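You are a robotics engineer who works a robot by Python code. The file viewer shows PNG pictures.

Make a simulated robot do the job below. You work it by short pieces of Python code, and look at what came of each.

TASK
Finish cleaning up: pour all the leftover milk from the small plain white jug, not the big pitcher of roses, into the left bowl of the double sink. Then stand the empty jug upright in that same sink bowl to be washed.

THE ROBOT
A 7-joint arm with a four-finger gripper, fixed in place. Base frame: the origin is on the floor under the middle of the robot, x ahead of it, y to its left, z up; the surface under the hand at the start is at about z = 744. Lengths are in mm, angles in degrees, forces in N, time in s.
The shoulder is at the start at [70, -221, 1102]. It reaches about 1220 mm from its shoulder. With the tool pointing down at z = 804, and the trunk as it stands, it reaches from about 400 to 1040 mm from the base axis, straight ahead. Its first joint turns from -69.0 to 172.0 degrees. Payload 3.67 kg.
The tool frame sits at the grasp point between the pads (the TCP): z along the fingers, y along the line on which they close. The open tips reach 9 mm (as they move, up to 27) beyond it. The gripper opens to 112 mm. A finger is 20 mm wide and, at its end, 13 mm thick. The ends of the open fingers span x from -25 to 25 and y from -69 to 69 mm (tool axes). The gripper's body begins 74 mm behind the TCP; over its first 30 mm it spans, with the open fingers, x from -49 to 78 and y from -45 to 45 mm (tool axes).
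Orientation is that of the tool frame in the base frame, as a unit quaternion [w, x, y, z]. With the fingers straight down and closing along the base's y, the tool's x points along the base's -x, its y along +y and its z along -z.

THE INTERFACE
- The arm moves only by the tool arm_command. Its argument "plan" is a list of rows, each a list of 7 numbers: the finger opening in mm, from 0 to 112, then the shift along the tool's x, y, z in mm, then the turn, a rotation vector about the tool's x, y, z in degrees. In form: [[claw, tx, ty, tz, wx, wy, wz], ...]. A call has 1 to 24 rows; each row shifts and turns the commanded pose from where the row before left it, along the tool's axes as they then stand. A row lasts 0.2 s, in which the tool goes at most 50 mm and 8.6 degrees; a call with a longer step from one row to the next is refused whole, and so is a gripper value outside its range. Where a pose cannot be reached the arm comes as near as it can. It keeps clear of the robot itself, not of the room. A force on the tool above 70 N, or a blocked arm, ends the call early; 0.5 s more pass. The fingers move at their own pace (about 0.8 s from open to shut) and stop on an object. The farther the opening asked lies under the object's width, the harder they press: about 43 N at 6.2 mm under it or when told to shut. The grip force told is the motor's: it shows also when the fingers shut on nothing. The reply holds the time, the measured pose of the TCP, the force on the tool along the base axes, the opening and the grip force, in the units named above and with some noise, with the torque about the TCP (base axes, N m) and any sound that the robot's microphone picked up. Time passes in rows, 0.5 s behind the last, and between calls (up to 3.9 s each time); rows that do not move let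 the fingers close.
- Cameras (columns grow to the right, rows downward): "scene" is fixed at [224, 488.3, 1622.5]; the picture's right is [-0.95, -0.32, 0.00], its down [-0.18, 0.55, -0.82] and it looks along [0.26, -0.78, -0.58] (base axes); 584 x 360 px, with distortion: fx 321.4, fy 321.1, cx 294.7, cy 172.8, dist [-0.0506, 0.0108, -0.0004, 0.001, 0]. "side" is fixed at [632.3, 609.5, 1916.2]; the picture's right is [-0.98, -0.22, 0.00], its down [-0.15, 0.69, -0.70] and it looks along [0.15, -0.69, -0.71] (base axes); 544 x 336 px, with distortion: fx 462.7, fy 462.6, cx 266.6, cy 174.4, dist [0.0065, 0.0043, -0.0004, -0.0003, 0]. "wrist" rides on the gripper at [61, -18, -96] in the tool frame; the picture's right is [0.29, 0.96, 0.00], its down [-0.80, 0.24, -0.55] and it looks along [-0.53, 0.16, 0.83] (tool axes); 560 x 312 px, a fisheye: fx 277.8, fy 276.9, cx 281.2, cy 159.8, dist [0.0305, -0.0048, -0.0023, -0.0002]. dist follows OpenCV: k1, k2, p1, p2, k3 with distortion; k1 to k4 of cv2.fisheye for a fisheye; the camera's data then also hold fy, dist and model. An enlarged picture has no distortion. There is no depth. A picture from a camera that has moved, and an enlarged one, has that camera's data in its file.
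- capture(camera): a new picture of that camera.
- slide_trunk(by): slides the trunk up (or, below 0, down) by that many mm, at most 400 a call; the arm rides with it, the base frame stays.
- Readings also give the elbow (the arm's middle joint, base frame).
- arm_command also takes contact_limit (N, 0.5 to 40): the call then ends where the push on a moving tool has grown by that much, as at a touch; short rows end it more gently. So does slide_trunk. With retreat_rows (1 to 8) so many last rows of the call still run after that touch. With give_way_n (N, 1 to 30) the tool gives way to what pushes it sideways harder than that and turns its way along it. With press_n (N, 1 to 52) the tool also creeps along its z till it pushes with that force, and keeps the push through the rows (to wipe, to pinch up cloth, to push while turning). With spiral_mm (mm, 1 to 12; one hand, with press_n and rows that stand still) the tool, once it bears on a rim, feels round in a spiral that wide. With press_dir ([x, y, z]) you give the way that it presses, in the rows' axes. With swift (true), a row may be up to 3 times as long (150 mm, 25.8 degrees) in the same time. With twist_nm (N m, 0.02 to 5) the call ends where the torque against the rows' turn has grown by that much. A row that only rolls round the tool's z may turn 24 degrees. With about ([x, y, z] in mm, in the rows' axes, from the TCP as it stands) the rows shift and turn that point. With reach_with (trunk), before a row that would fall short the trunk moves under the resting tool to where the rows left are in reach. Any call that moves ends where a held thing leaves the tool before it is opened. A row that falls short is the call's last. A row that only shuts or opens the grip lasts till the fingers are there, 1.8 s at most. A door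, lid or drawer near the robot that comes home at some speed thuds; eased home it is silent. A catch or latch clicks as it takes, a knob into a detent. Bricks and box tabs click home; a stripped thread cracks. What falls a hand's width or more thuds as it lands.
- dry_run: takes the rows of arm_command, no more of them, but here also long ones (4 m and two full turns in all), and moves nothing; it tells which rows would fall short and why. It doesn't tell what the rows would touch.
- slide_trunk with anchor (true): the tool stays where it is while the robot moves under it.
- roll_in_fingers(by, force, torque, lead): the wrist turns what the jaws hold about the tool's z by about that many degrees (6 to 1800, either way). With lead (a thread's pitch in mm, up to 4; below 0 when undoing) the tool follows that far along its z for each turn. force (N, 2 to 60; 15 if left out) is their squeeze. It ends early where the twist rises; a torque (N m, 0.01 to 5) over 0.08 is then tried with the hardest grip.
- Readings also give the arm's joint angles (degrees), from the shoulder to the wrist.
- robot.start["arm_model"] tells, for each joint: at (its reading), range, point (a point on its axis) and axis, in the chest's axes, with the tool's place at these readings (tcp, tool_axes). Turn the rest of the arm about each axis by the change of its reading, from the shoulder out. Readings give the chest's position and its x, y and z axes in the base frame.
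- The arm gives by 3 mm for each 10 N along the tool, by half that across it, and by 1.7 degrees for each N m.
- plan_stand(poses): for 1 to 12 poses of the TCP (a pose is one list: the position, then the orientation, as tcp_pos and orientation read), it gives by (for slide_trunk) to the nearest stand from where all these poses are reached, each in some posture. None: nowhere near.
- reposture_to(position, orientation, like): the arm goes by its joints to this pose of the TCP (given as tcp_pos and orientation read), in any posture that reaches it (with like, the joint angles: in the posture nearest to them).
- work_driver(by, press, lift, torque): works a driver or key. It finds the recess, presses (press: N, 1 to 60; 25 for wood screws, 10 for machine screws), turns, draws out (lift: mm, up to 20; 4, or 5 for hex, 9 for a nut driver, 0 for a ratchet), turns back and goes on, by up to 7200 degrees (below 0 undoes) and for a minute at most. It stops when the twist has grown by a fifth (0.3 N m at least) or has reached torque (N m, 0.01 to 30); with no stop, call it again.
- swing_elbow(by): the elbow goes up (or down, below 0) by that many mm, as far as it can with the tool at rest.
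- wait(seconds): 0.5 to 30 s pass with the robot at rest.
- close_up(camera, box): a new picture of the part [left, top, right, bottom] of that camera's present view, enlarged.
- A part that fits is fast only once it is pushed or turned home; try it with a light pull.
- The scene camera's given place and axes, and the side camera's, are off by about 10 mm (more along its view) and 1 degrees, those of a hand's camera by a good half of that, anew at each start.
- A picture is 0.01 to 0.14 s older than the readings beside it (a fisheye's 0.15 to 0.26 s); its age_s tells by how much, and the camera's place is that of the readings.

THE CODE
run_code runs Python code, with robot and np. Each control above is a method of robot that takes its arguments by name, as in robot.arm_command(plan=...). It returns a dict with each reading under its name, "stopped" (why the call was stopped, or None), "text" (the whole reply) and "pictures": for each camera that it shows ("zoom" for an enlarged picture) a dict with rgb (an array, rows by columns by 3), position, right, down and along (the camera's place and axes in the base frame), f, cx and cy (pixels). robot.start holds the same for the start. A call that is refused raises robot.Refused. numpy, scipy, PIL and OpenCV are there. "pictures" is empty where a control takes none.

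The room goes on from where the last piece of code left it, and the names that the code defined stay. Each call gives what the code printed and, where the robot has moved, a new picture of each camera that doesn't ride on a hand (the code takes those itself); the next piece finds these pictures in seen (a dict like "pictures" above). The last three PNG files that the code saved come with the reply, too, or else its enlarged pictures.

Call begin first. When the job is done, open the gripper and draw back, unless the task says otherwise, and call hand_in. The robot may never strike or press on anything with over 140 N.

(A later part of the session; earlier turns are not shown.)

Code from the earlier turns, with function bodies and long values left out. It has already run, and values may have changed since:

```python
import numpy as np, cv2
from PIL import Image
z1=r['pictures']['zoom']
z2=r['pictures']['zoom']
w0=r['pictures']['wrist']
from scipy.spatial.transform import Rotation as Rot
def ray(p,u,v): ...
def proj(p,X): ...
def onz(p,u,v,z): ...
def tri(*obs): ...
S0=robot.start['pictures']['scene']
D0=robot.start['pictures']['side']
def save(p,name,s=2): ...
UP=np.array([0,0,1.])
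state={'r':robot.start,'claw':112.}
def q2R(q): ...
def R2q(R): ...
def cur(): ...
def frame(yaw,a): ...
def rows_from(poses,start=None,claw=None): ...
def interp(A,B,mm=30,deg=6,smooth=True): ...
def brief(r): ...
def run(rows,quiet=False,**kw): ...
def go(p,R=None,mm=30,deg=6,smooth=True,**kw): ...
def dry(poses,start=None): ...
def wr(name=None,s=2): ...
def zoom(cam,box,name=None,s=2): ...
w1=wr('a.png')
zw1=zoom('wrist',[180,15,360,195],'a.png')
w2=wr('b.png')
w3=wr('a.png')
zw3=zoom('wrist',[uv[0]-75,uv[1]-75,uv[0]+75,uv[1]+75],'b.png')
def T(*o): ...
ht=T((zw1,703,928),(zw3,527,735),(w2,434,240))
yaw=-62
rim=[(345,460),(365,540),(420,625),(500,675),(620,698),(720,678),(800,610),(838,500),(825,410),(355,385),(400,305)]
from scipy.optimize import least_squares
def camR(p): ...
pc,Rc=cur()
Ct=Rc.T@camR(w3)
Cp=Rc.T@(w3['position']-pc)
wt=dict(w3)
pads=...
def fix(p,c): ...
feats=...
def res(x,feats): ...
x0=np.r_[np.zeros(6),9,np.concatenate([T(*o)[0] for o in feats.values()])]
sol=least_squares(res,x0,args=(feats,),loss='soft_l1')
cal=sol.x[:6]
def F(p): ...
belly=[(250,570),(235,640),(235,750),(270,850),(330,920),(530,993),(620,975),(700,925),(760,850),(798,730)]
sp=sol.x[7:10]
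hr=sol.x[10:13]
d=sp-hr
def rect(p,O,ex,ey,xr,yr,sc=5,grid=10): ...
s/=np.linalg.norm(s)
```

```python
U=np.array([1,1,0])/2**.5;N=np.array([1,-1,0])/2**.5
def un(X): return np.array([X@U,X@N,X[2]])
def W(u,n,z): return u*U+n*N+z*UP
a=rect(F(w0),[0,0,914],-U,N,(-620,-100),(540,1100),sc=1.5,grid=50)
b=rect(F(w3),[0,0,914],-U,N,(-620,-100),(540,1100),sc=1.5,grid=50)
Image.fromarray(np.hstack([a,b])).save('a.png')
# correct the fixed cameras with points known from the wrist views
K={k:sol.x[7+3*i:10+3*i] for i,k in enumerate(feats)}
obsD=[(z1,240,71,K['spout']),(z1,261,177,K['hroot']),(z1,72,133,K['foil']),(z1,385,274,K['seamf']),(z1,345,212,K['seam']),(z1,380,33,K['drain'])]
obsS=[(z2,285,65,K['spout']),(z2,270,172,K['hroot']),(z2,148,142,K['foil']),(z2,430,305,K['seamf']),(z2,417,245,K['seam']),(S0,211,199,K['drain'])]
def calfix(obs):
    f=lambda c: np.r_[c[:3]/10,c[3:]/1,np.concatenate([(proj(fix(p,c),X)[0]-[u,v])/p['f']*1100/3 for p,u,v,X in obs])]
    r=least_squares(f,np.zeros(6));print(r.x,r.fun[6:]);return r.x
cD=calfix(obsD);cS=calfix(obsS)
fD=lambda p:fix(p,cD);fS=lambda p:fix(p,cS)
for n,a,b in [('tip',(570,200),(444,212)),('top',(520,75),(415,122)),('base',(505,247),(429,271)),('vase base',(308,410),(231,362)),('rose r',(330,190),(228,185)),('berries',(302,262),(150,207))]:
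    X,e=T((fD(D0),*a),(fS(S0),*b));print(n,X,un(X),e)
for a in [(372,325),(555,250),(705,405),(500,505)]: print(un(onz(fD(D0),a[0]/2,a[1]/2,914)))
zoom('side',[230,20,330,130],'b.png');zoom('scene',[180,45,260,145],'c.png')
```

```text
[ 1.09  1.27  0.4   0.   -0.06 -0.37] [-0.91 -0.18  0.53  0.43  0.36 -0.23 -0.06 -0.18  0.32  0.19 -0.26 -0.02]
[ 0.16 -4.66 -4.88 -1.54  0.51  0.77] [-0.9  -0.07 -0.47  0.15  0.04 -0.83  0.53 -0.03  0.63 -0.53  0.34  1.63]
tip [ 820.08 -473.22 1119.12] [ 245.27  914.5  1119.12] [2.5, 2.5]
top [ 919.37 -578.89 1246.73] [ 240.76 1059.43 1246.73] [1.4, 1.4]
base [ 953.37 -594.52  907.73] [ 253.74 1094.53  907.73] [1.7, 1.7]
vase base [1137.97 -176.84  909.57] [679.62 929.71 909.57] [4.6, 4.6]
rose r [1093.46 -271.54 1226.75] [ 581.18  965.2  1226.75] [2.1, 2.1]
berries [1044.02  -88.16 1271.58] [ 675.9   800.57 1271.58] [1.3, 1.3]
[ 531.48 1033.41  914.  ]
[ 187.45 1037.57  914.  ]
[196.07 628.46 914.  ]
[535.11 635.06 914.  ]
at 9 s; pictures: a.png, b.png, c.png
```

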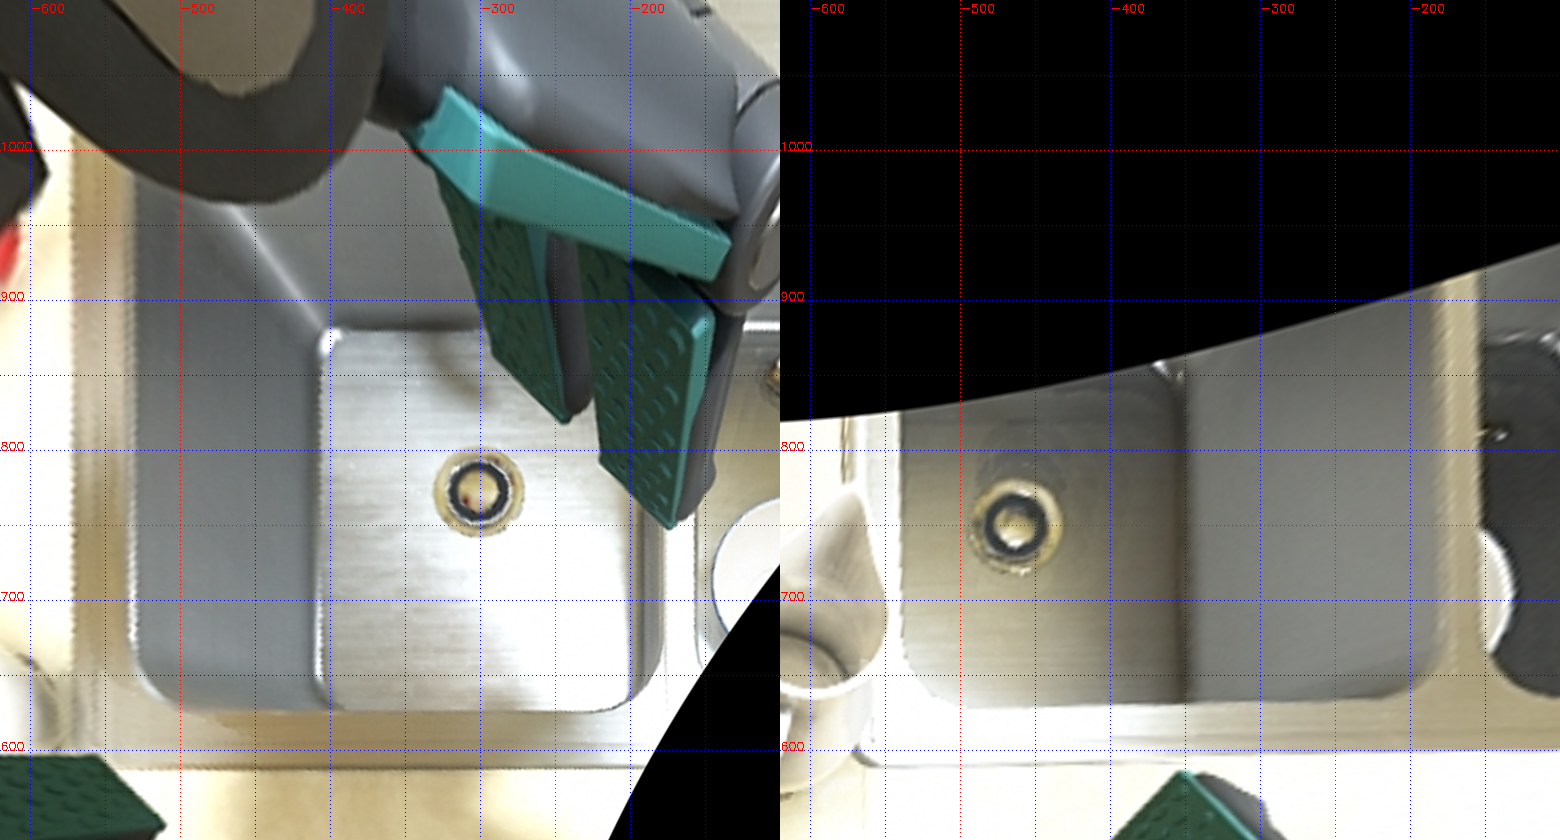

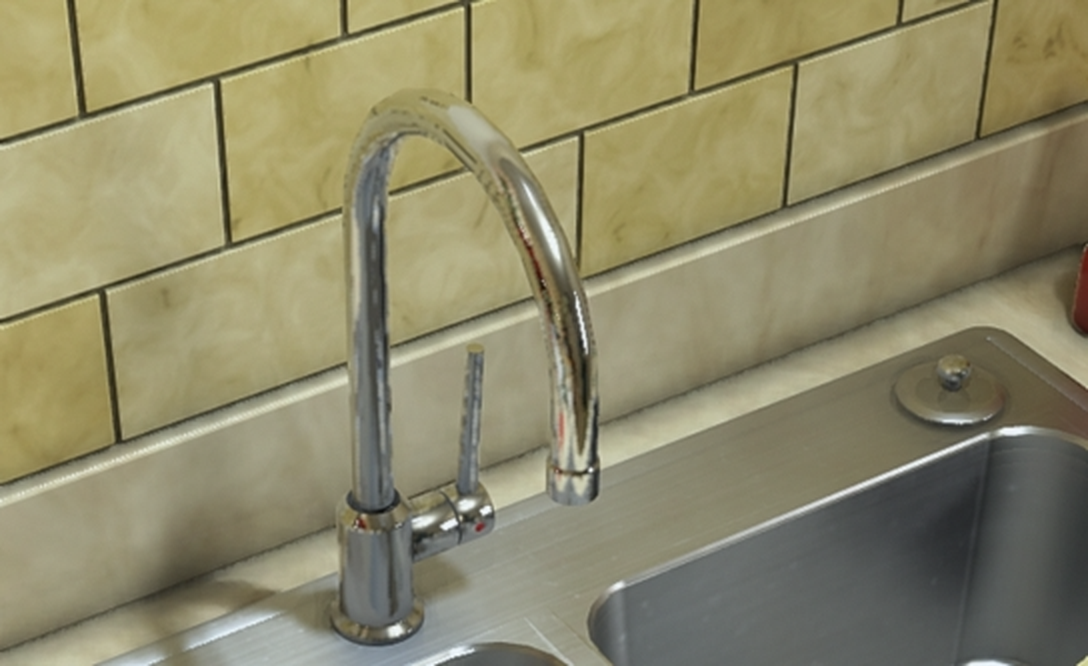

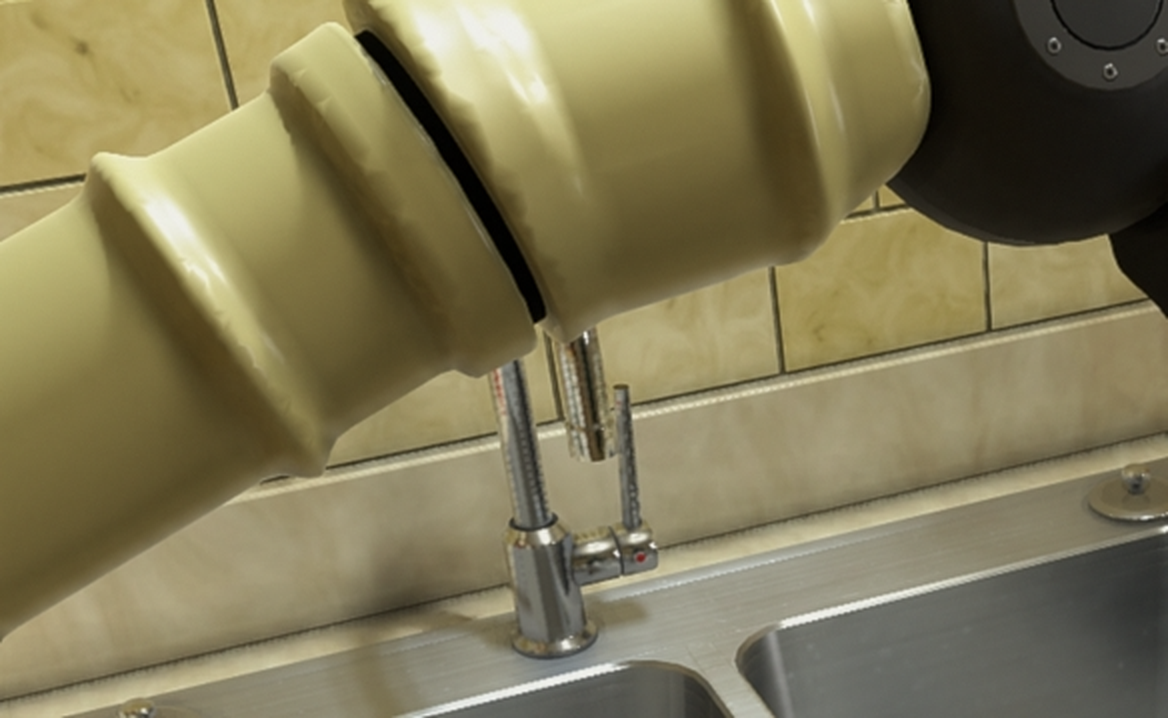

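```python
AX=np.array([881,5,912.]);YAW=-60.7;A=63
for h in (20,30,40,50,60):
    print(h,[round(float(np.linalg.norm((onz(F(zw3),u/2,v/2,912+h)-AX)[:2])),1) for u,v in[(400,518),(490,500),(590,525),(660,575),(715,635)]])
Rg=frame(YAW,A);pg=AX+118*UP-3*Rg[:,2];print(pg)
def jugR(yaw,t):
    s=np.array([np.cos(np.radians(yaw)),np.sin(np.radians(yaw)),0]);t=np.radians(t)
    a=s*np.cos(t)-UP*np.sin(t);c=UP*np.cos(t)+s*np.sin(t);return np.stack([a,np.cross(c,a),c],1)
tcpJ=jugR(YAW,0).T@(pg-AX);LIP=np.array([50,0,142.])
def pose_lip(lip,yaw,t):
    Rj=jugR(yaw,t);return lip+Rj@(tcpJ-LIP),frame(yaw,A-t)
def pose_base(b,yaw,t=0):
    Rj=jugR(yaw,t);return b+Rj@tcpJ,frame(yaw,A-t)
path=[(pg-90*Rg[:,2],Rg),(pg,Rg),(pg+50*UP,Rg),pose_base(W(440,740,962),-85),pose_lip(W(330,765,1030),-110,30),pose_lip(W(320,765,930),-130,55),
 pose_lip(W(320,765,880),-130,75),pose_lip(W(335,765,870),-130,100),pose_lip(W(370,765,880),-130,120),pose_lip(W(380,765,890),-130,138)]
for p,R in path: print(un(p),un(p-221*R[:,2]))
dry(path)
dry(path[:4]+[pose_base(W(290,770,962),-100),pose_base(W(290,770,740),-100)])
```

```text
20 [48.5, 50.0, 50.2, 49.8, 51.3]
30 [44.1, 44.7, 44.6, 44.6, 46.9]
40 [39.9, 39.4, 39.0, 39.5, 42.7]
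50 [36.0, 34.2, 33.4, 34.5, 38.7]
60 [32.5, 29.2, 27.8, 29.7, 35.1]
[ 879.69    7.33 1031.36]
[ 648.92  539.65 1072.22] [ 702.2   350.09 1172.55]
[ 627.22  616.85 1031.36] [ 680.5   427.29 1131.69]
[ 627.22  616.85 1081.36] [ 680.5   427.29 1181.69]
[ 441.72  737.95 1081.36] [ 568.29  587.11 1181.69]
[ 381.6   740.94 1036.73] [ 490.69  690.07 1222.08]
[368.57 760.75 960.16] [ 399.21  758.07 1179.01]
[355.36 761.91 925.02] [ 309.59  765.91 1141.19]
[348.1  763.85 925.8 ] [ 215.6   775.45 1102.3 ]
[363.29 765.59 936.94] [ 178.65  781.74 1057.3 ]
[356.1  767.09 942.07] [143.44 785.7  999.27]
every row is in reach
every row is in reach
at 9 s; pictures: scene, side
```

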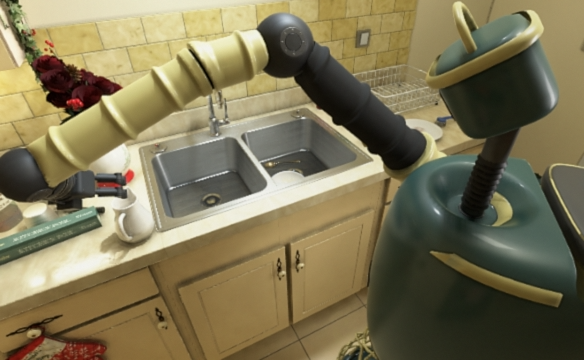

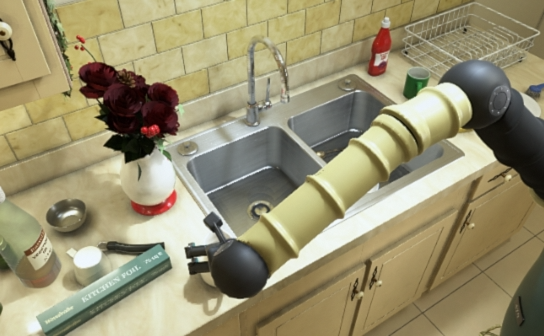

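```python
go(pg-80*Rg[:,2],Rg,mm=20,deg=4)
r=robot.wait(seconds=1.0);brief(r);f_empty=np.array(r['force']);t_empty=np.array(r['ft_torque'])
w4=wr()
prof=[(0,46),(20,54),(35,54),(60,46),(98,33),(128,35.5)]
def overlay(p,base,Rj,name,s=2):
    im=np.array(Image.fromarray(p['rgb']).resize((p['rgb'].shape[1]*s,p['rgb'].shape[0]*s),Image.LANCZOS))
    th=np.linspace(0,2*np.pi,60)
    pts=[np.c_[r*np.cos(th),r*np.sin(th),np.full_like(th,h)] for h,r in prof[1::4]]+[np.array([LIP,[-78,0,85],[-37,0,115],[-55,0,120]])]
    for P in pts:
        for u,v in proj(p,base+P@Rj.T): cv2.circle(im,(int(u*s+.5),int(v*s+.5)),2,(255,0,0),-1)
    Image.fromarray(im).save(name)
overlay(F(w4),AX,jugR(YAW,0),'a.png')
```

```text
{'stopped': None, 'clock': 11.2, 'tcp_pos': [844.9, 68.9, 1068.3], 'force': [-0.3, 0.0, 0.2], 'ft_torque': [-0.01, 0.0, -0.01], 'gripper_width': 111.9, 'grasp_force': 0.0, 'joint angles': [130.2, -13.9, 39.1, 78.0, -81.7, -91.6, -51.1], 'elbow': [469.9, -74.9, 1403.1]}
   ["joints allow a turn about the tool's z of: [120.0, -120.0]"]
  err [ 0.09 -0.59  0.62] 0.3
{'stopped': None, 'clock': 12.2, 'tcp_pos': [845.1, 68.8, 1068.4], 'force': [0.4, -0.2, 0.5], 'ft_torque': [-0.04, 0.0, -0.01], 'gripper_width': 111.9, 'grasp_force': 0.1, 'joint angles': [130.2, -13.9, 39.1, 78.0, -81.7, -91.6, -51.1], 'elbow': [470.1, -77.9, 1400.0]}
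   ['mean force: [-0.08, 0.21, 0.04]']
at 12 s; pictures: scene, side, a.png
```

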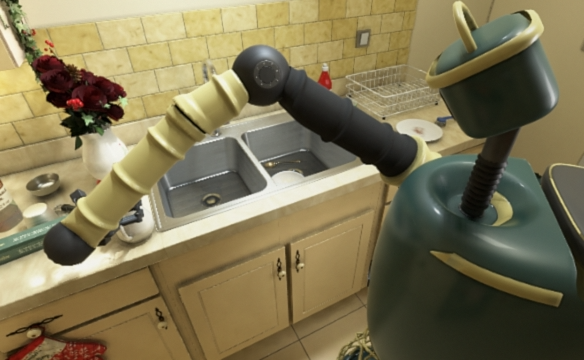

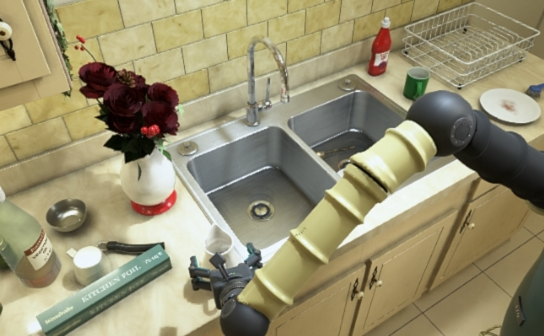

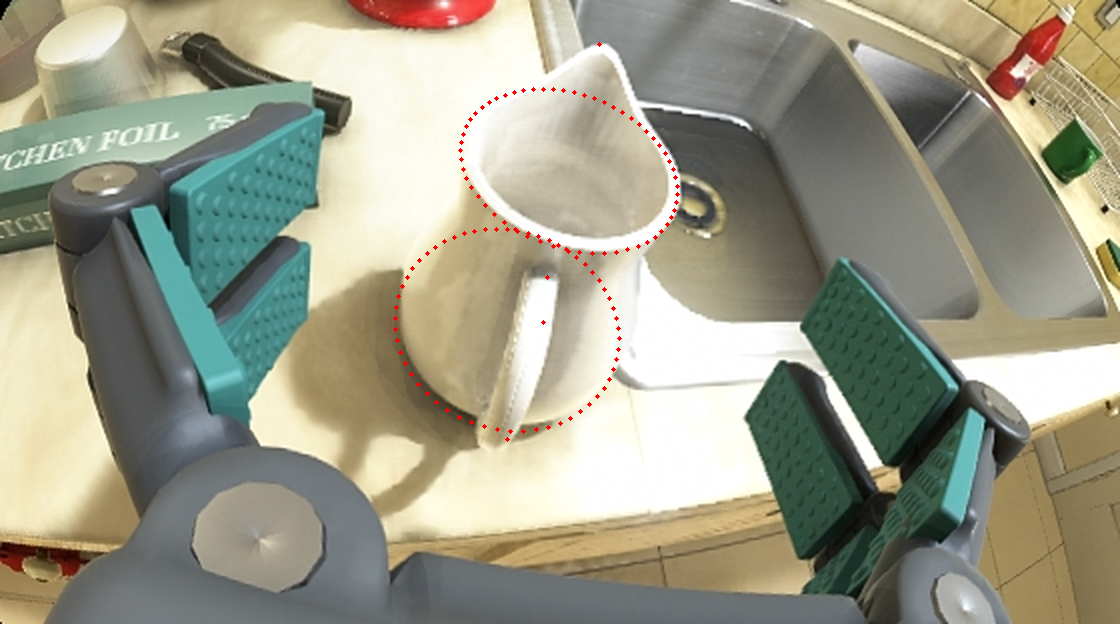

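```python
r=run([[70,0,0,0,0,0,0]]*2)
w5=wr()
im=np.array(Image.fromarray(w5['rgb']).resize((1120,624),Image.LANCZOS))
for sy in(-35,35):
  for z,col in((20,(255,0,0)),(-15,(0,0,255)),(0,(255,255,0))):
    for x in(-25,-5,5,25):
        u,v=proj(F(wt),[x,sy,z])[0];cv2.circle(im,(int(u*2+.5),int(v*2+.5)),3,col,-1)
Image.fromarray(im).save('a.png')
r=run([[112,0,0,0,0,0,0]]*2)
```

```text
{'stopped': None, 'clock': 12.9, 'tcp_pos': [845.4, 68.8, 1068.2], 'force': [0.3, 0.3, 0.2], 'ft_torque': [-0.01, 0.02, 0.0], 'gripper_width': 70.1, 'grasp_force': 0.1, 'joint angles': [130.1, -13.9, 39.1, 77.9, -81.7, -91.6, -51.2], 'elbow': [470.9, -74.8, 1403.6]}
   ['mean force: [-0.13, -0.31, 0.14]', "joints allow a turn about the tool's z of: [120.0, -120.0]"]
{'stopped': None, 'clock': 13.9, 'tcp_pos': [846.5, 69.1, 1067.4], 'force': [-0.6, -0.6, 0.2], 'ft_torque': [0.02, 0.02, 0.0], 'gripper_width': 112.0, 'grasp_force': 0.1, 'joint angles': [130.1, -13.9, 39.0, 77.9, -81.7, -91.5, -51.2], 'elbow': [470.9, -74.8, 1403.6]}
   ['mean force: [0.05, 0.17, -0.21]', "joints allow a turn about the tool's z of: [120.0, -120.0]"]
at 14 s; pictures: scene, side, a.png
```

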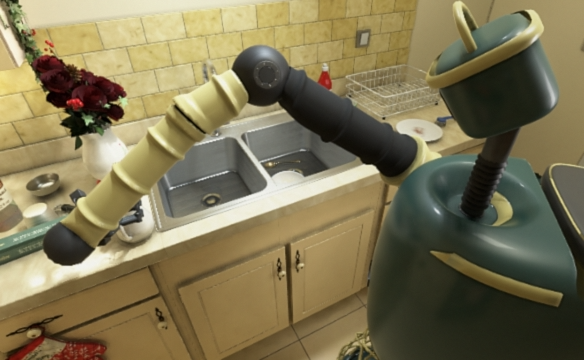

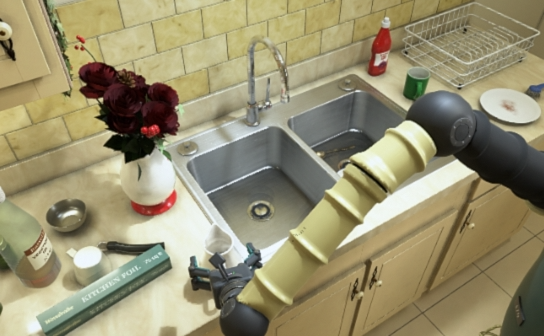

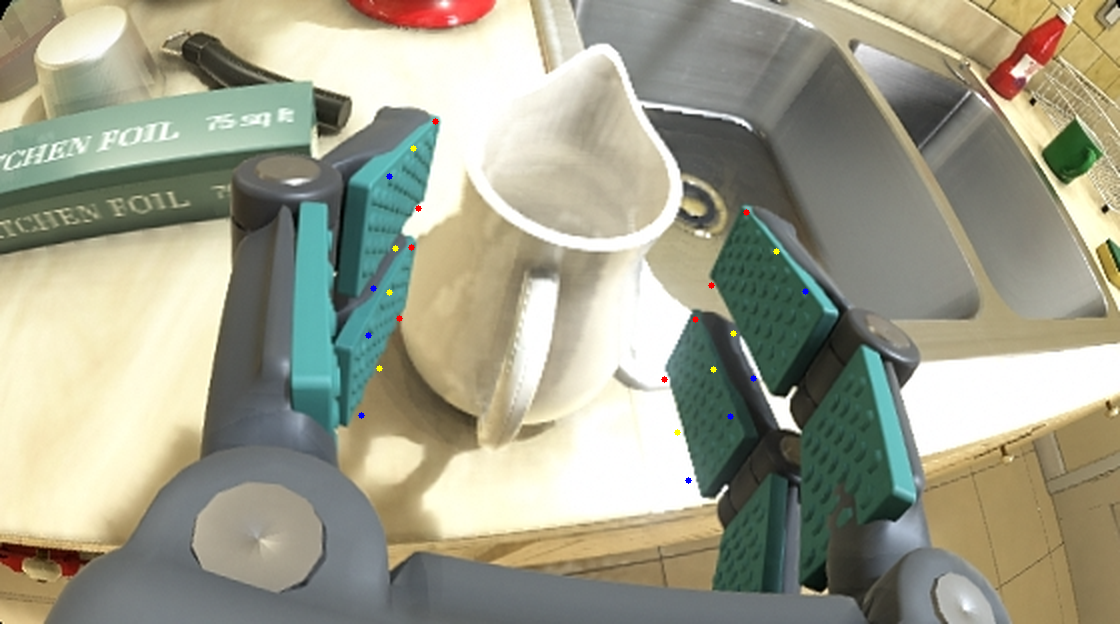

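```python
YAW=-62.5;Rg=frame(YAW,A);pg=AX+118*UP-1*Rg[:,2]
go(pg,Rg,mm=10,deg=3,contact_limit=4)
w6=wr();overlay(F(w6),AX,jugR(YAW,0),'a.png')
zoom('side',[170,200,280,310],'b.png')
```

```text
{'stopped': None, 'clock': 17.7, 'tcp_pos': [878.7, 4.5, 1034.0], 'force': [-0.1, 0.7, -0.1], 'ft_torque': [0.01, 0.03, 0.0], 'gripper_width': 112.0, 'grasp_force': 0.0, 'joint angles': [127.2, -10.6, 35.1, 78.1, -84.5, -88.5, -50.6], 'elbow': [492.2, -105.0, 1385.4]}
   ["joints allow a turn about the tool's z of: [220.0, -120.0]"]
  err [-1.89 -1.29  3.55] 0.32
at 18 s; pictures: scene, side, a.png, b.png
```

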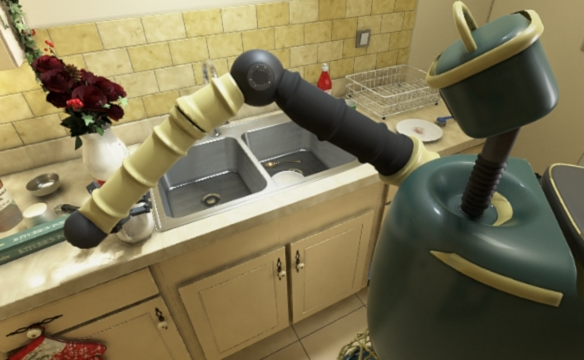

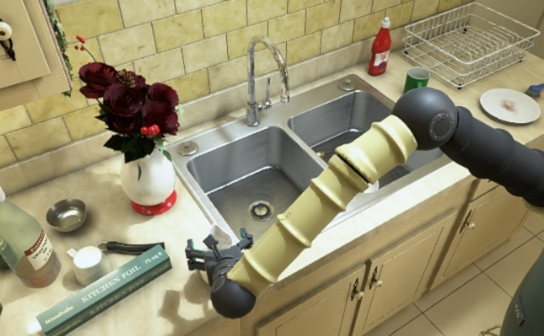

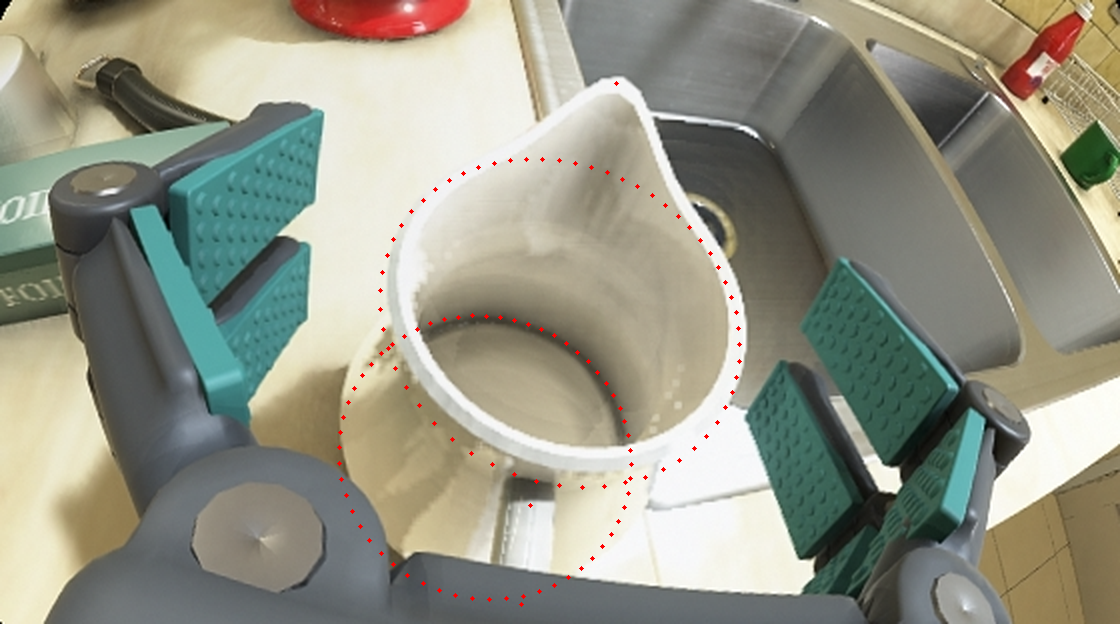

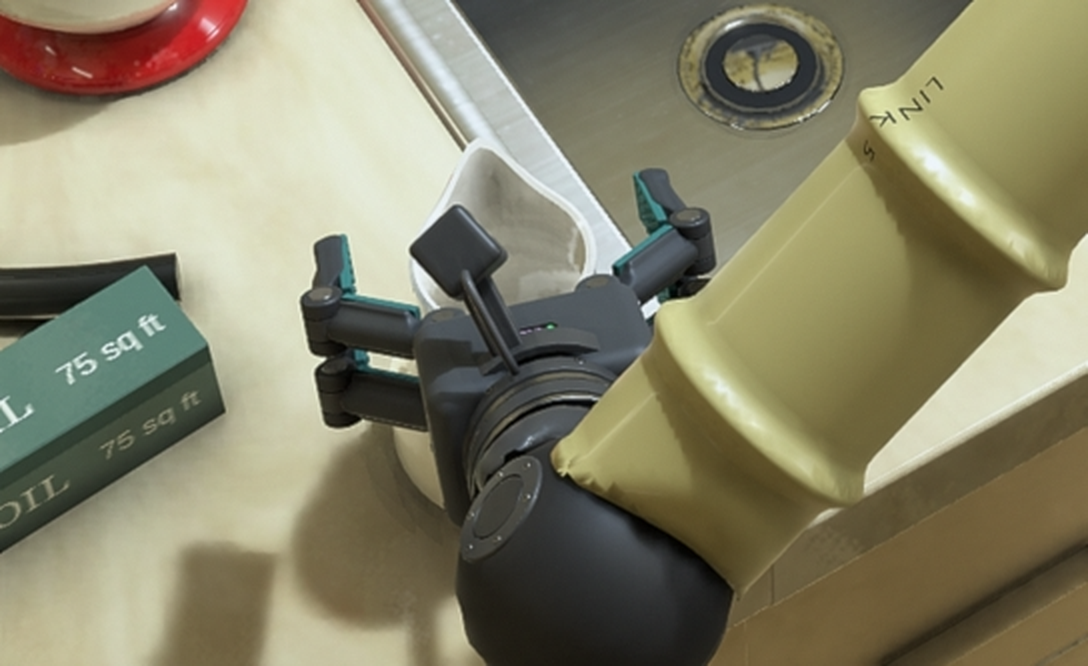

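```python
AX=np.array([880.5,3,912.]);pg=AX+118*UP-1*Rg[:,2]
go(pg,Rg,mm=5,deg=3)
rows=[[c,0,0,0,0,0,0] for c in (90,80,76,72,68,64,58,50,50,50)]
r=run(rows);state['claw']=50.
w7=wr();overlay(F(w7),AX,jugR(YAW,0),'a.png')
zoom('side',[170,200,280,310],'b.png')
```

```text
{'stopped': None, 'clock': 18.9, 'tcp_pos': [880.5, 3.5, 1028.9], 'force': [-0.6, 0.2, -0.8], 'ft_torque': [-0.02, 0.01, 0.0], 'gripper_width': 112.0, 'grasp_force': 0.0, 'joint angles': [126.9, -10.6, 34.8, 78.0, -84.5, -88.2, -50.5], 'elbow': [494.3, -104.9, 1383.5]}
   ["joints allow a turn about the tool's z of: [220.0, -120.0]"]
  err [ 0.41 -0.29 -1.55] 0.32
{'stopped': None, 'clock': 21.9, 'tcp_pos': [880.8, 3.4, 1029.0], 'force': [-1.1, 0.7, 0.7], 'ft_torque': [0.01, -0.01, -0.02], 'gripper_width': 77.0, 'grasp_force': 41.8, 'joint angles': [126.9, -10.7, 34.8, 77.9, -84.4, -88.2, -50.6], 'elbow': [493.7, -105.9, 1379.1]}
   ['mean force: [-0.49, -0.24, 0.52]', "joints allow a turn about the tool's z of: [220.0, -120.0]"]
at 22 s; pictures: scene, side, a.png, b.png
```

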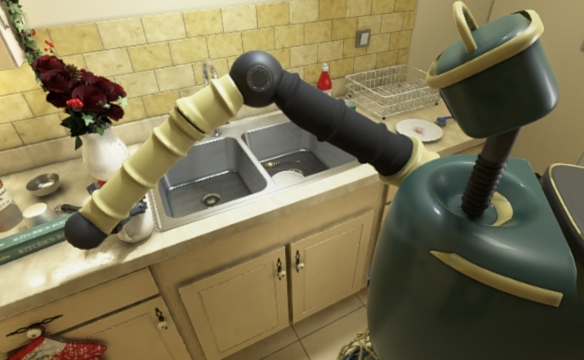

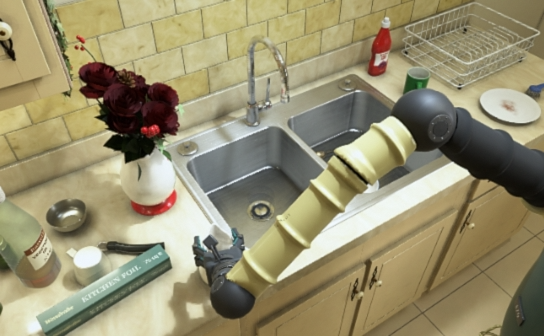

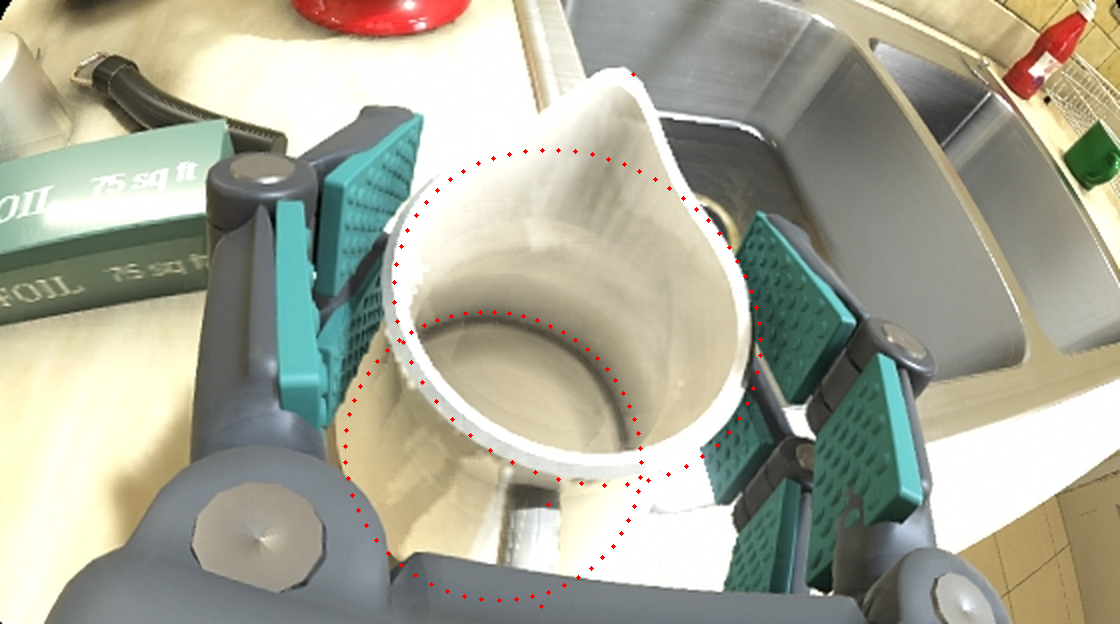

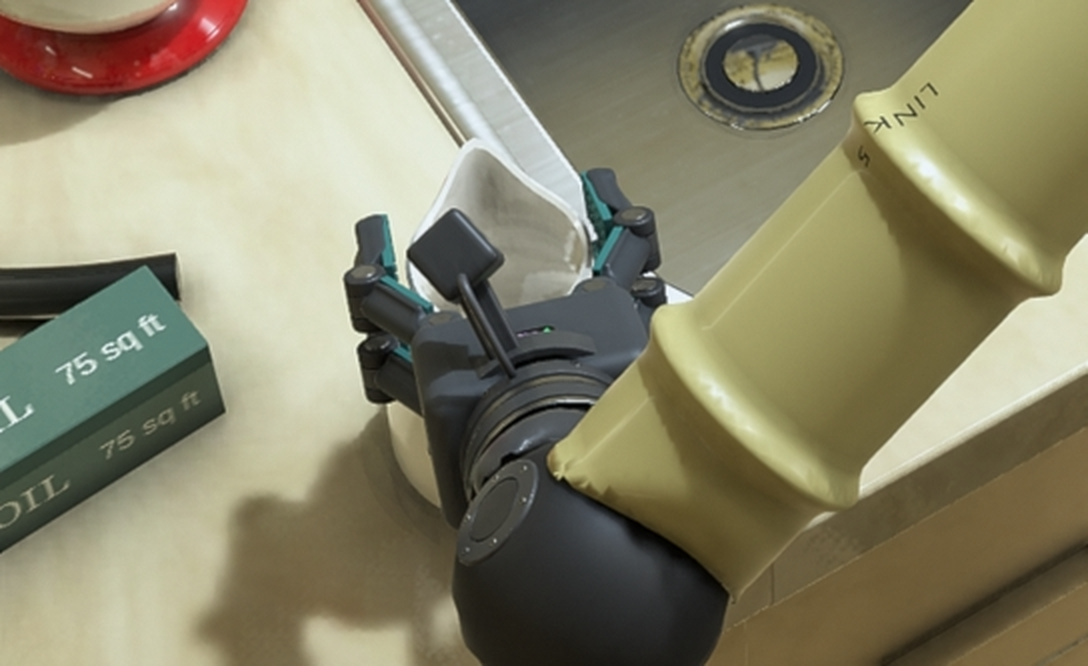

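```python
r=run([[c,0,0,0,0,0,0] for c in (74,80,88,88)]);state['claw']=88.
AX=np.array([881.5,4,912.]);s=jugR(YAW,0)[:,0]
pg=AX+127*UP-6*s
go(pg,Rg,mm=5,deg=3)
rows=[[c,0,0,0,0,0,0] for c in (80,76,72,68,64,58,50,50,50)]
r=run(rows);state['claw']=50.
w7=wr();overlay(F(w7),AX,jugR(YAW,0),'a.png')
zoom('side',[185,210,255,280],'b.png')
```

```text
{'stopped': None, 'clock': 22.9, 'tcp_pos': [881.6, 4.1, 1030.1], 'force': [-0.3, 0.0, -0.5], 'ft_torque': [-0.03, 0.01, 0.0], 'gripper_width': 88.1, 'grasp_force': 0.2, 'joint angles': [126.8, -10.7, 34.8, 77.8, -84.4, -88.2, -50.6], 'elbow': [493.2, -102.7, 1381.2]}
   ['mean force: [-0.24, -0.21, 0.47]', "joints allow a turn about the tool's z of: [220.0, -120.0]"]
{'stopped': None, 'clock': 24.6, 'tcp_pos': [878.2, 9.9, 1039.2], 'force': [-0.4, 0.1, -0.4], 'ft_torque': [-0.03, 0.04, -0.01], 'gripper_width': 88.1, 'grasp_force': 0.0, 'joint angles': [127.2, -10.5, 35.8, 77.9, -84.6, -89.1, -50.8], 'elbow': [494.0, -106.3, 1385.3]}
   ["joints allow a turn about the tool's z of: [220.0, -120.0]"]
  err [-0.53  0.58  0.2 ] 0.15
{'stopped': None, 'clock': 27.0, 'tcp_pos': [878.3, 10.0, 1038.9], 'force': [-0.5, 1.1, 0.4], 'ft_torque': [-0.02, 0.01, 0.02], 'gripper_width': 71.7, 'grasp_force': 41.1, 'joint angles': [127.2, -10.5, 35.7, 77.9, -84.5, -89.0, -50.9], 'elbow': [491.6, -103.5, 1381.8]}
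   ['mean force: [-0.31, 0.19, 0.4]', "joints allow a turn about the tool's z of: [220.0, -120.0]"]
at 27 s; pictures: scene, side, a.png, b.png
```

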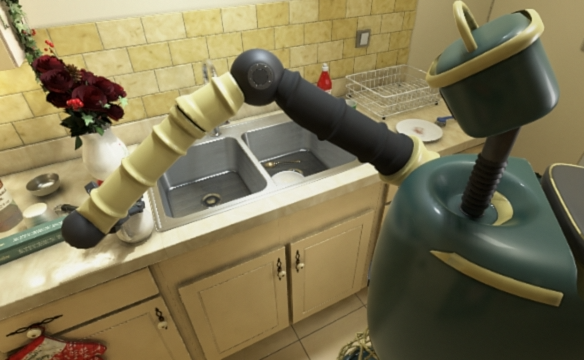

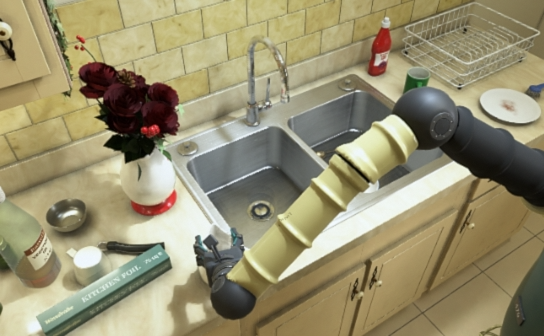

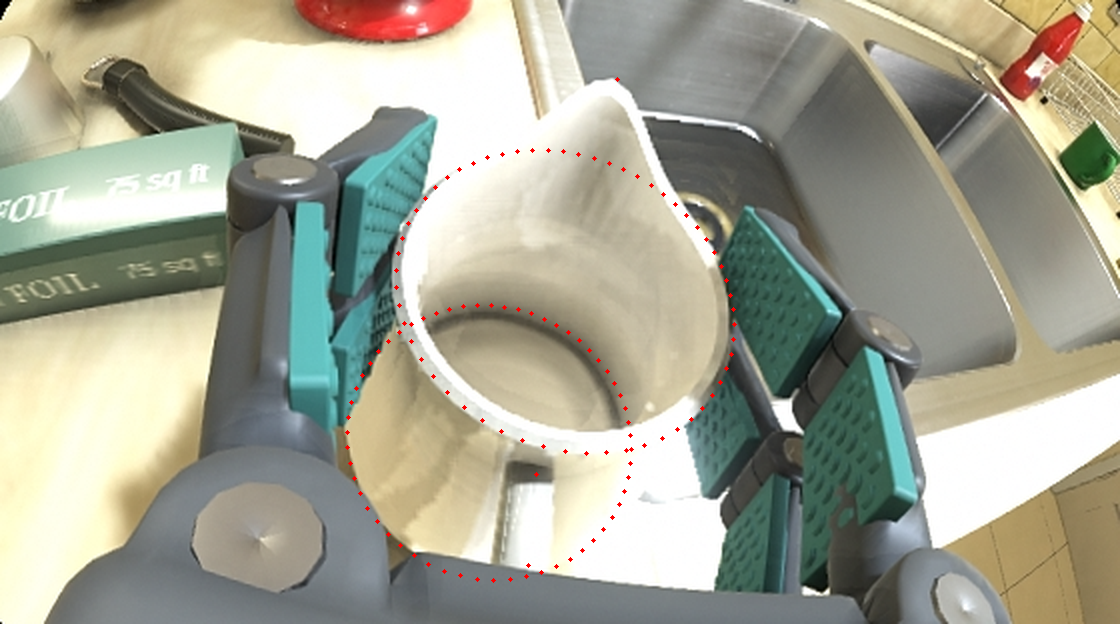

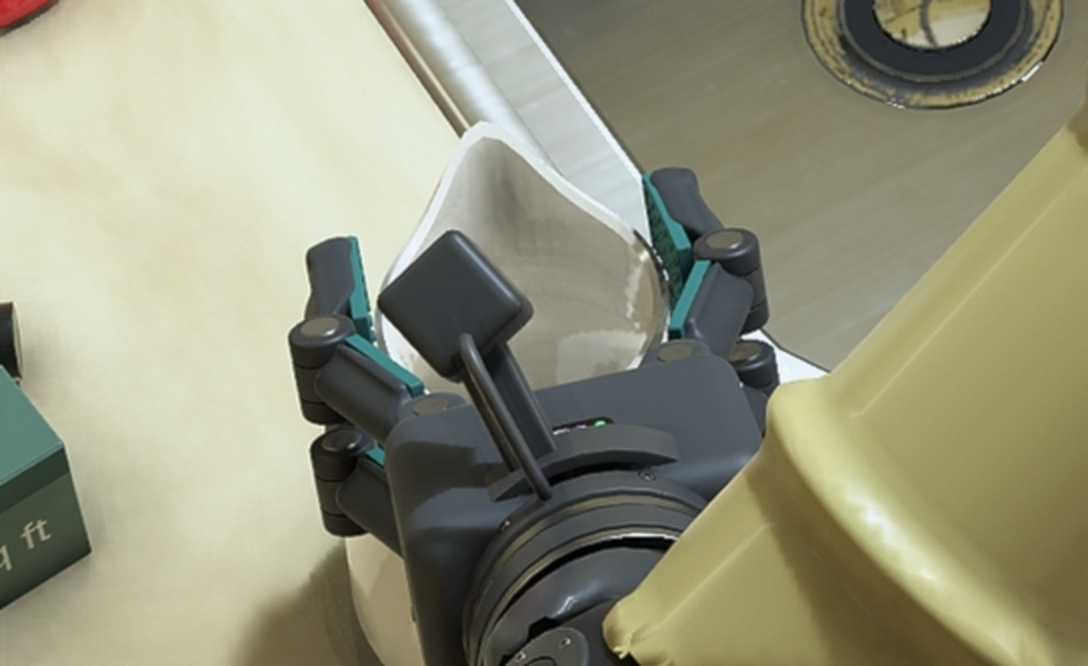

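```python
zoom('wrist',[150,70,250,170],'a.png',1)
zoom('wrist',[320,100,420,200],'b.png',1)
zoom('side',[198,222,243,262],'c.png',2)
```

```text
at 27 s; pictures: a.png, b.png, c.png
```

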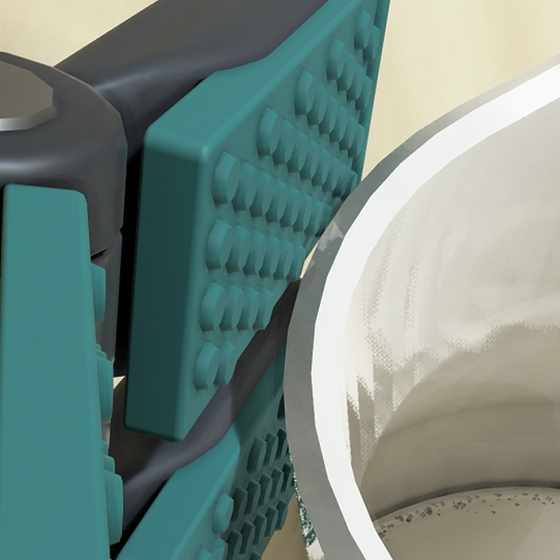

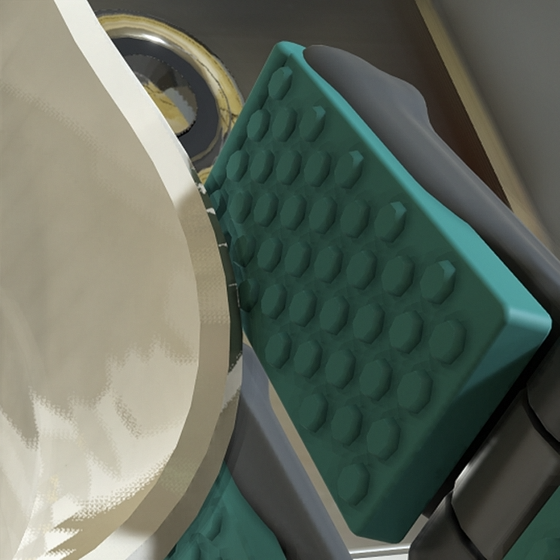

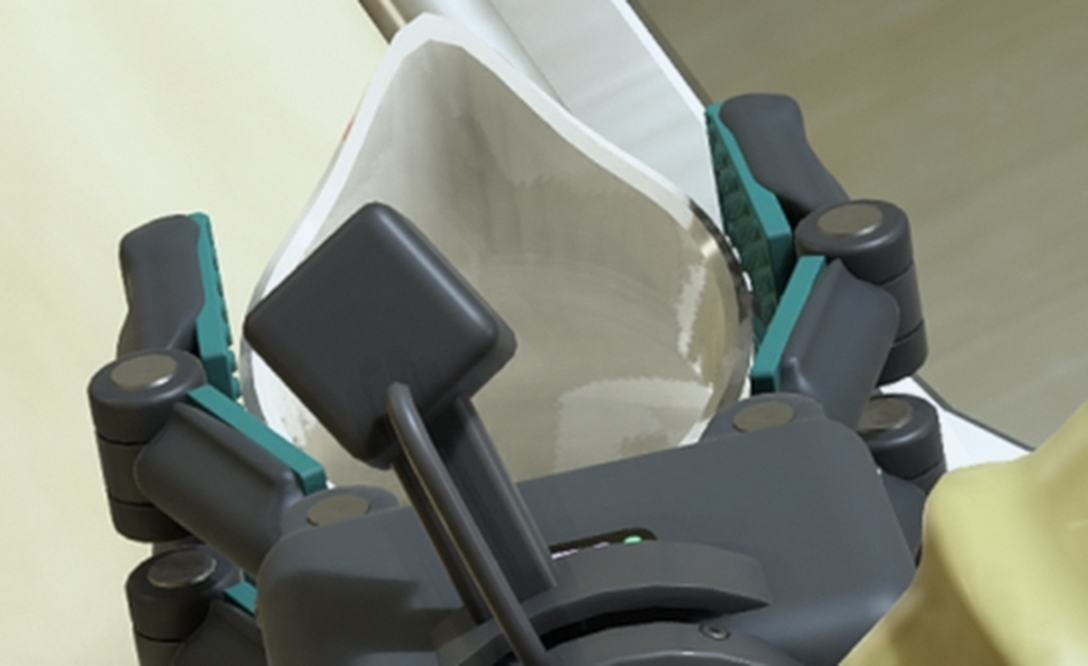

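```python
r=run([[c,0,0,0,0,0,0] for c in (70,76,82,82)],quiet=True);state['claw']=82.
pg=AX+131*UP-10.5*s
go(pg,Rg,mm=5,deg=3)
rows=[[c,0,0,0,0,0,0] for c in (76,72,68,64,58,50,50,50)]
r=run(rows);state['claw']=50.
w7=wr();overlay(F(w7),AX,jugR(YAW,0),'a.png')
a=zoom('wrist',[150,70,250,170]);b=zoom('wrist',[320,100,420,200])
Image.fromarray(np.hstack([a['rgb'],b['rgb']])).save('b.png')
zoom('side',[198,222,243,262],'c.png',2)
```

```text
{'stopped': None, 'clock': 30.1, 'tcp_pos': [877.0, 12.8, 1043.0], 'force': [0.4, -0.8, -0.1], 'ft_torque': [-0.03, 0.0, 0.0], 'gripper_width': 82.3, 'grasp_force': 0.0, 'joint angles': [127.5, -10.8, 35.8, 77.7, -83.9, -89.3, -50.5], 'elbow': [488.1, -102.6, 1386.6]}
   ["joints allow a turn about the tool's z of: [220.0, -120.0]"]
  err [ 0.35 -0.51  0.  ] 0.57
{'stopped': None, 'clock': 32.7, 'tcp_pos': [875.7, 13.4, 1041.8], 'force': [0.2, 0.7, 1.1], 'ft_torque': [0.02, -0.05, 0.0], 'gripper_width': 69.8, 'grasp_force': 42.1, 'joint angles': [127.6, -10.9, 35.7, 77.7, -83.9, -89.2, -50.6], 'elbow': [490.4, -102.2, 1389.6]}
   ['mean force: [0.83, 0.45, 0.63]', "joints allow a turn about the tool's z of: [220.0, -120.0]"]
at 33 s; pictures: scene, side, a.png, b.png, c.png
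```

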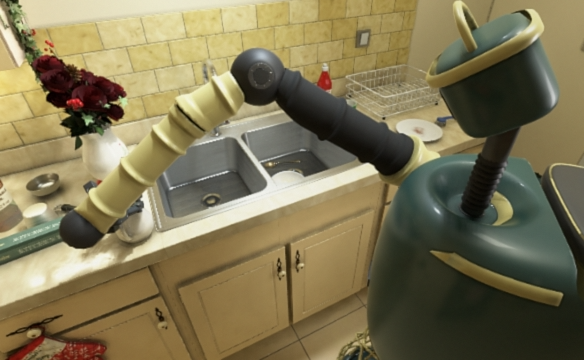

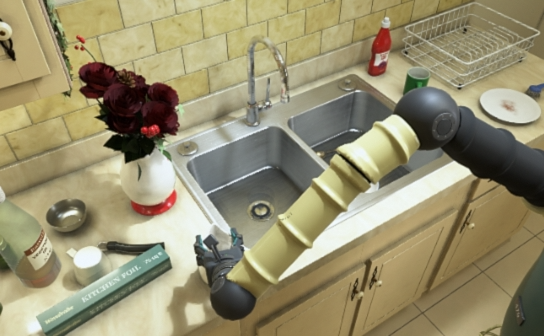

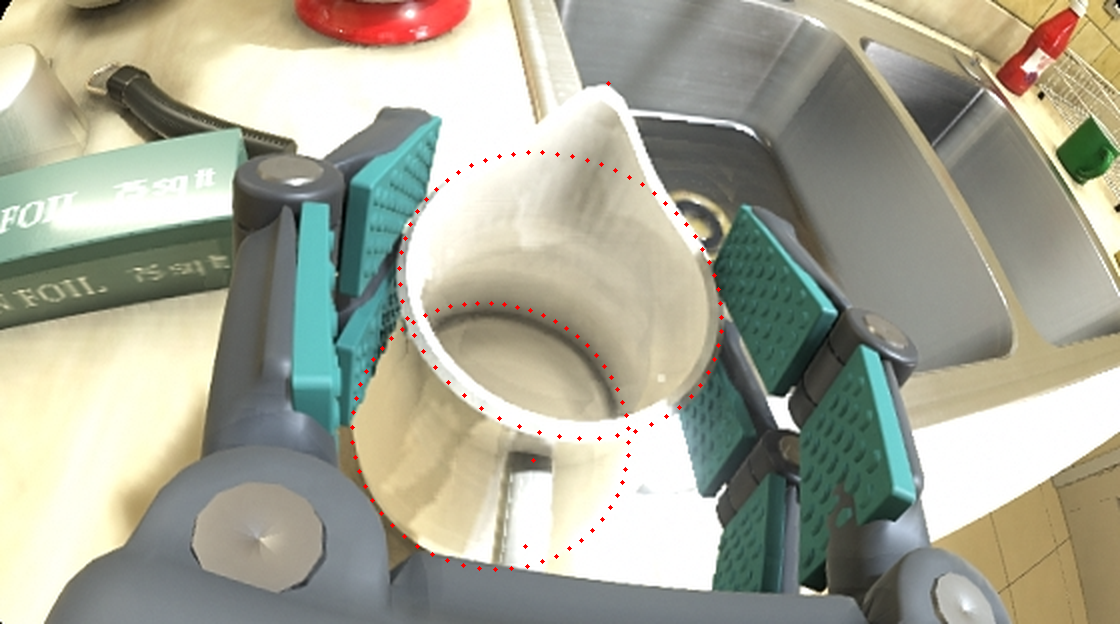

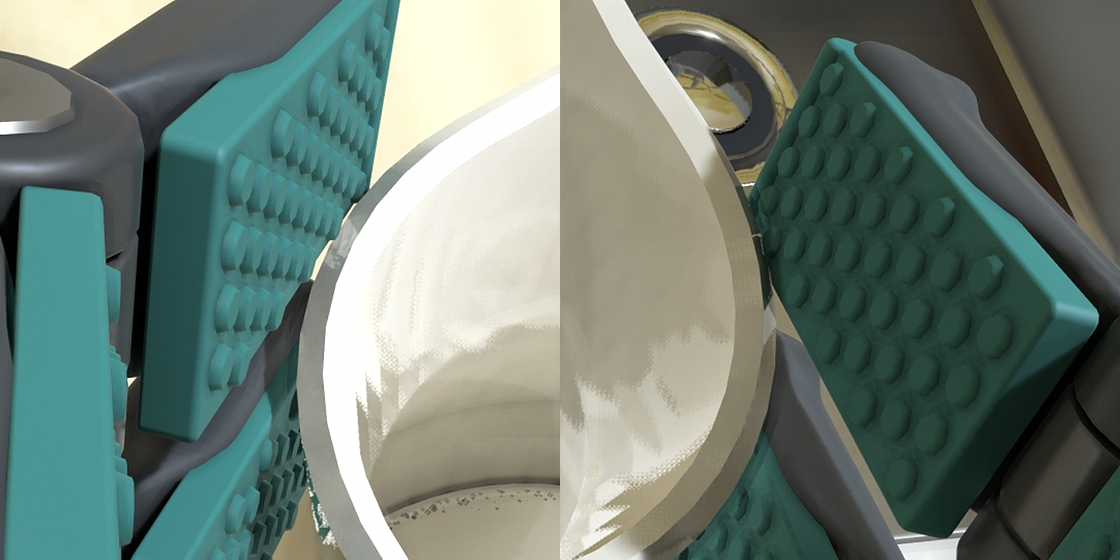

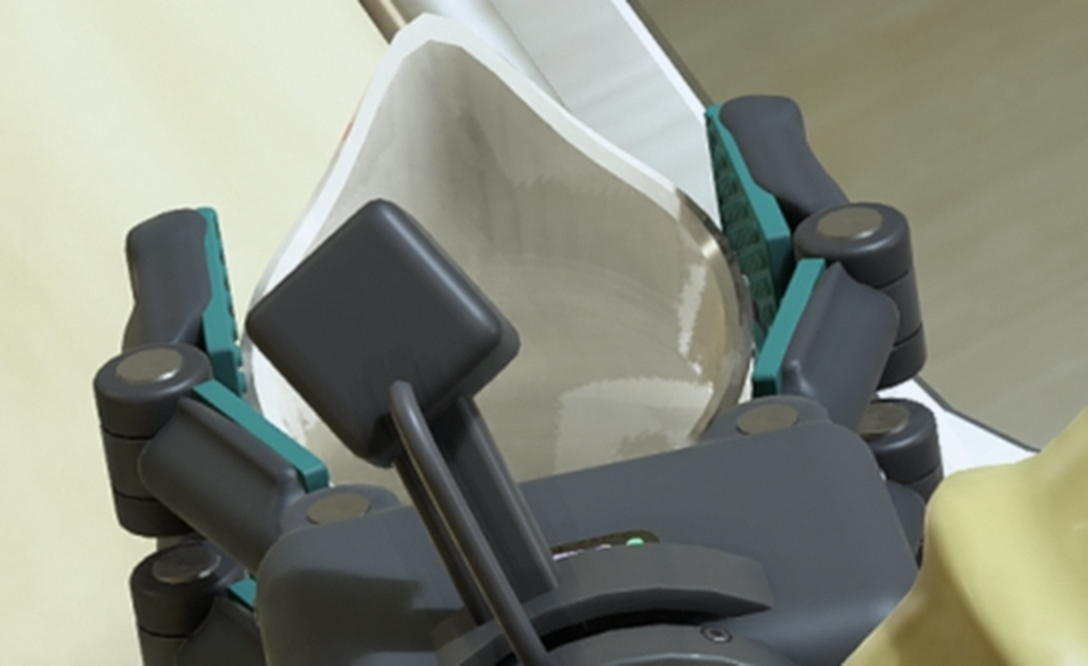

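```python
pG,RG=cur(); tcpJ=jugR(YAW,0).T@(pG-AX); print(tcpJ)
go(pG+20*UP,Rg,mm=5)
r=robot.wait(seconds=2);brief(r);state['r']=r
w8=wr();overlay(F(w8),cur()[0]-jugR(YAW,0)@tcpJ,jugR(YAW,0),'a.png')
a=zoom('wrist',[150,70,250,170]);b=zoom('wrist',[320,100,420,200])
Image.fromarray(np.hstack([a['rgb'],b['rgb']])).save('b.png')
```

```text
[-11.02  -0.8  129.8 ]
{'stopped': None, 'clock': 35.2, 'tcp_pos': [875.0, 14.7, 1062.3], 'force': [-0.3, 1.0, -4.7], 'ft_torque': [0.04, -0.02, -0.01], 'gripper_width': 69.8, 'grasp_force': 42.0, 'joint angles': [129.0, -10.8, 36.0, 77.4, -82.8, -89.7, -52.5], 'elbow': [482.7, -107.3, 1399.2]}
   ["joints allow a turn about the tool's z of: [210.0, -120.0]"]
  err [-0.7  1.3  0.5] 0.51
{'stopped': None, 'clock': 37.2, 'tcp_pos': [875.2, 14.6, 1062.1], 'force': [0.1, -1.1, -4.0], 'ft_torque': [0.01, -0.02, -0.01], 'gripper_width': 69.8, 'grasp_force': 42.2, 'joint angles': [129.0, -10.8, 36.0, 77.4, -82.8, -89.7, -52.5], 'elbow': [482.7, -107.3, 1399.2]}
   ['mean force: [-0.11, -0.04, -4.58]']
at 37 s; pictures: scene, side, a.png, b.png
```

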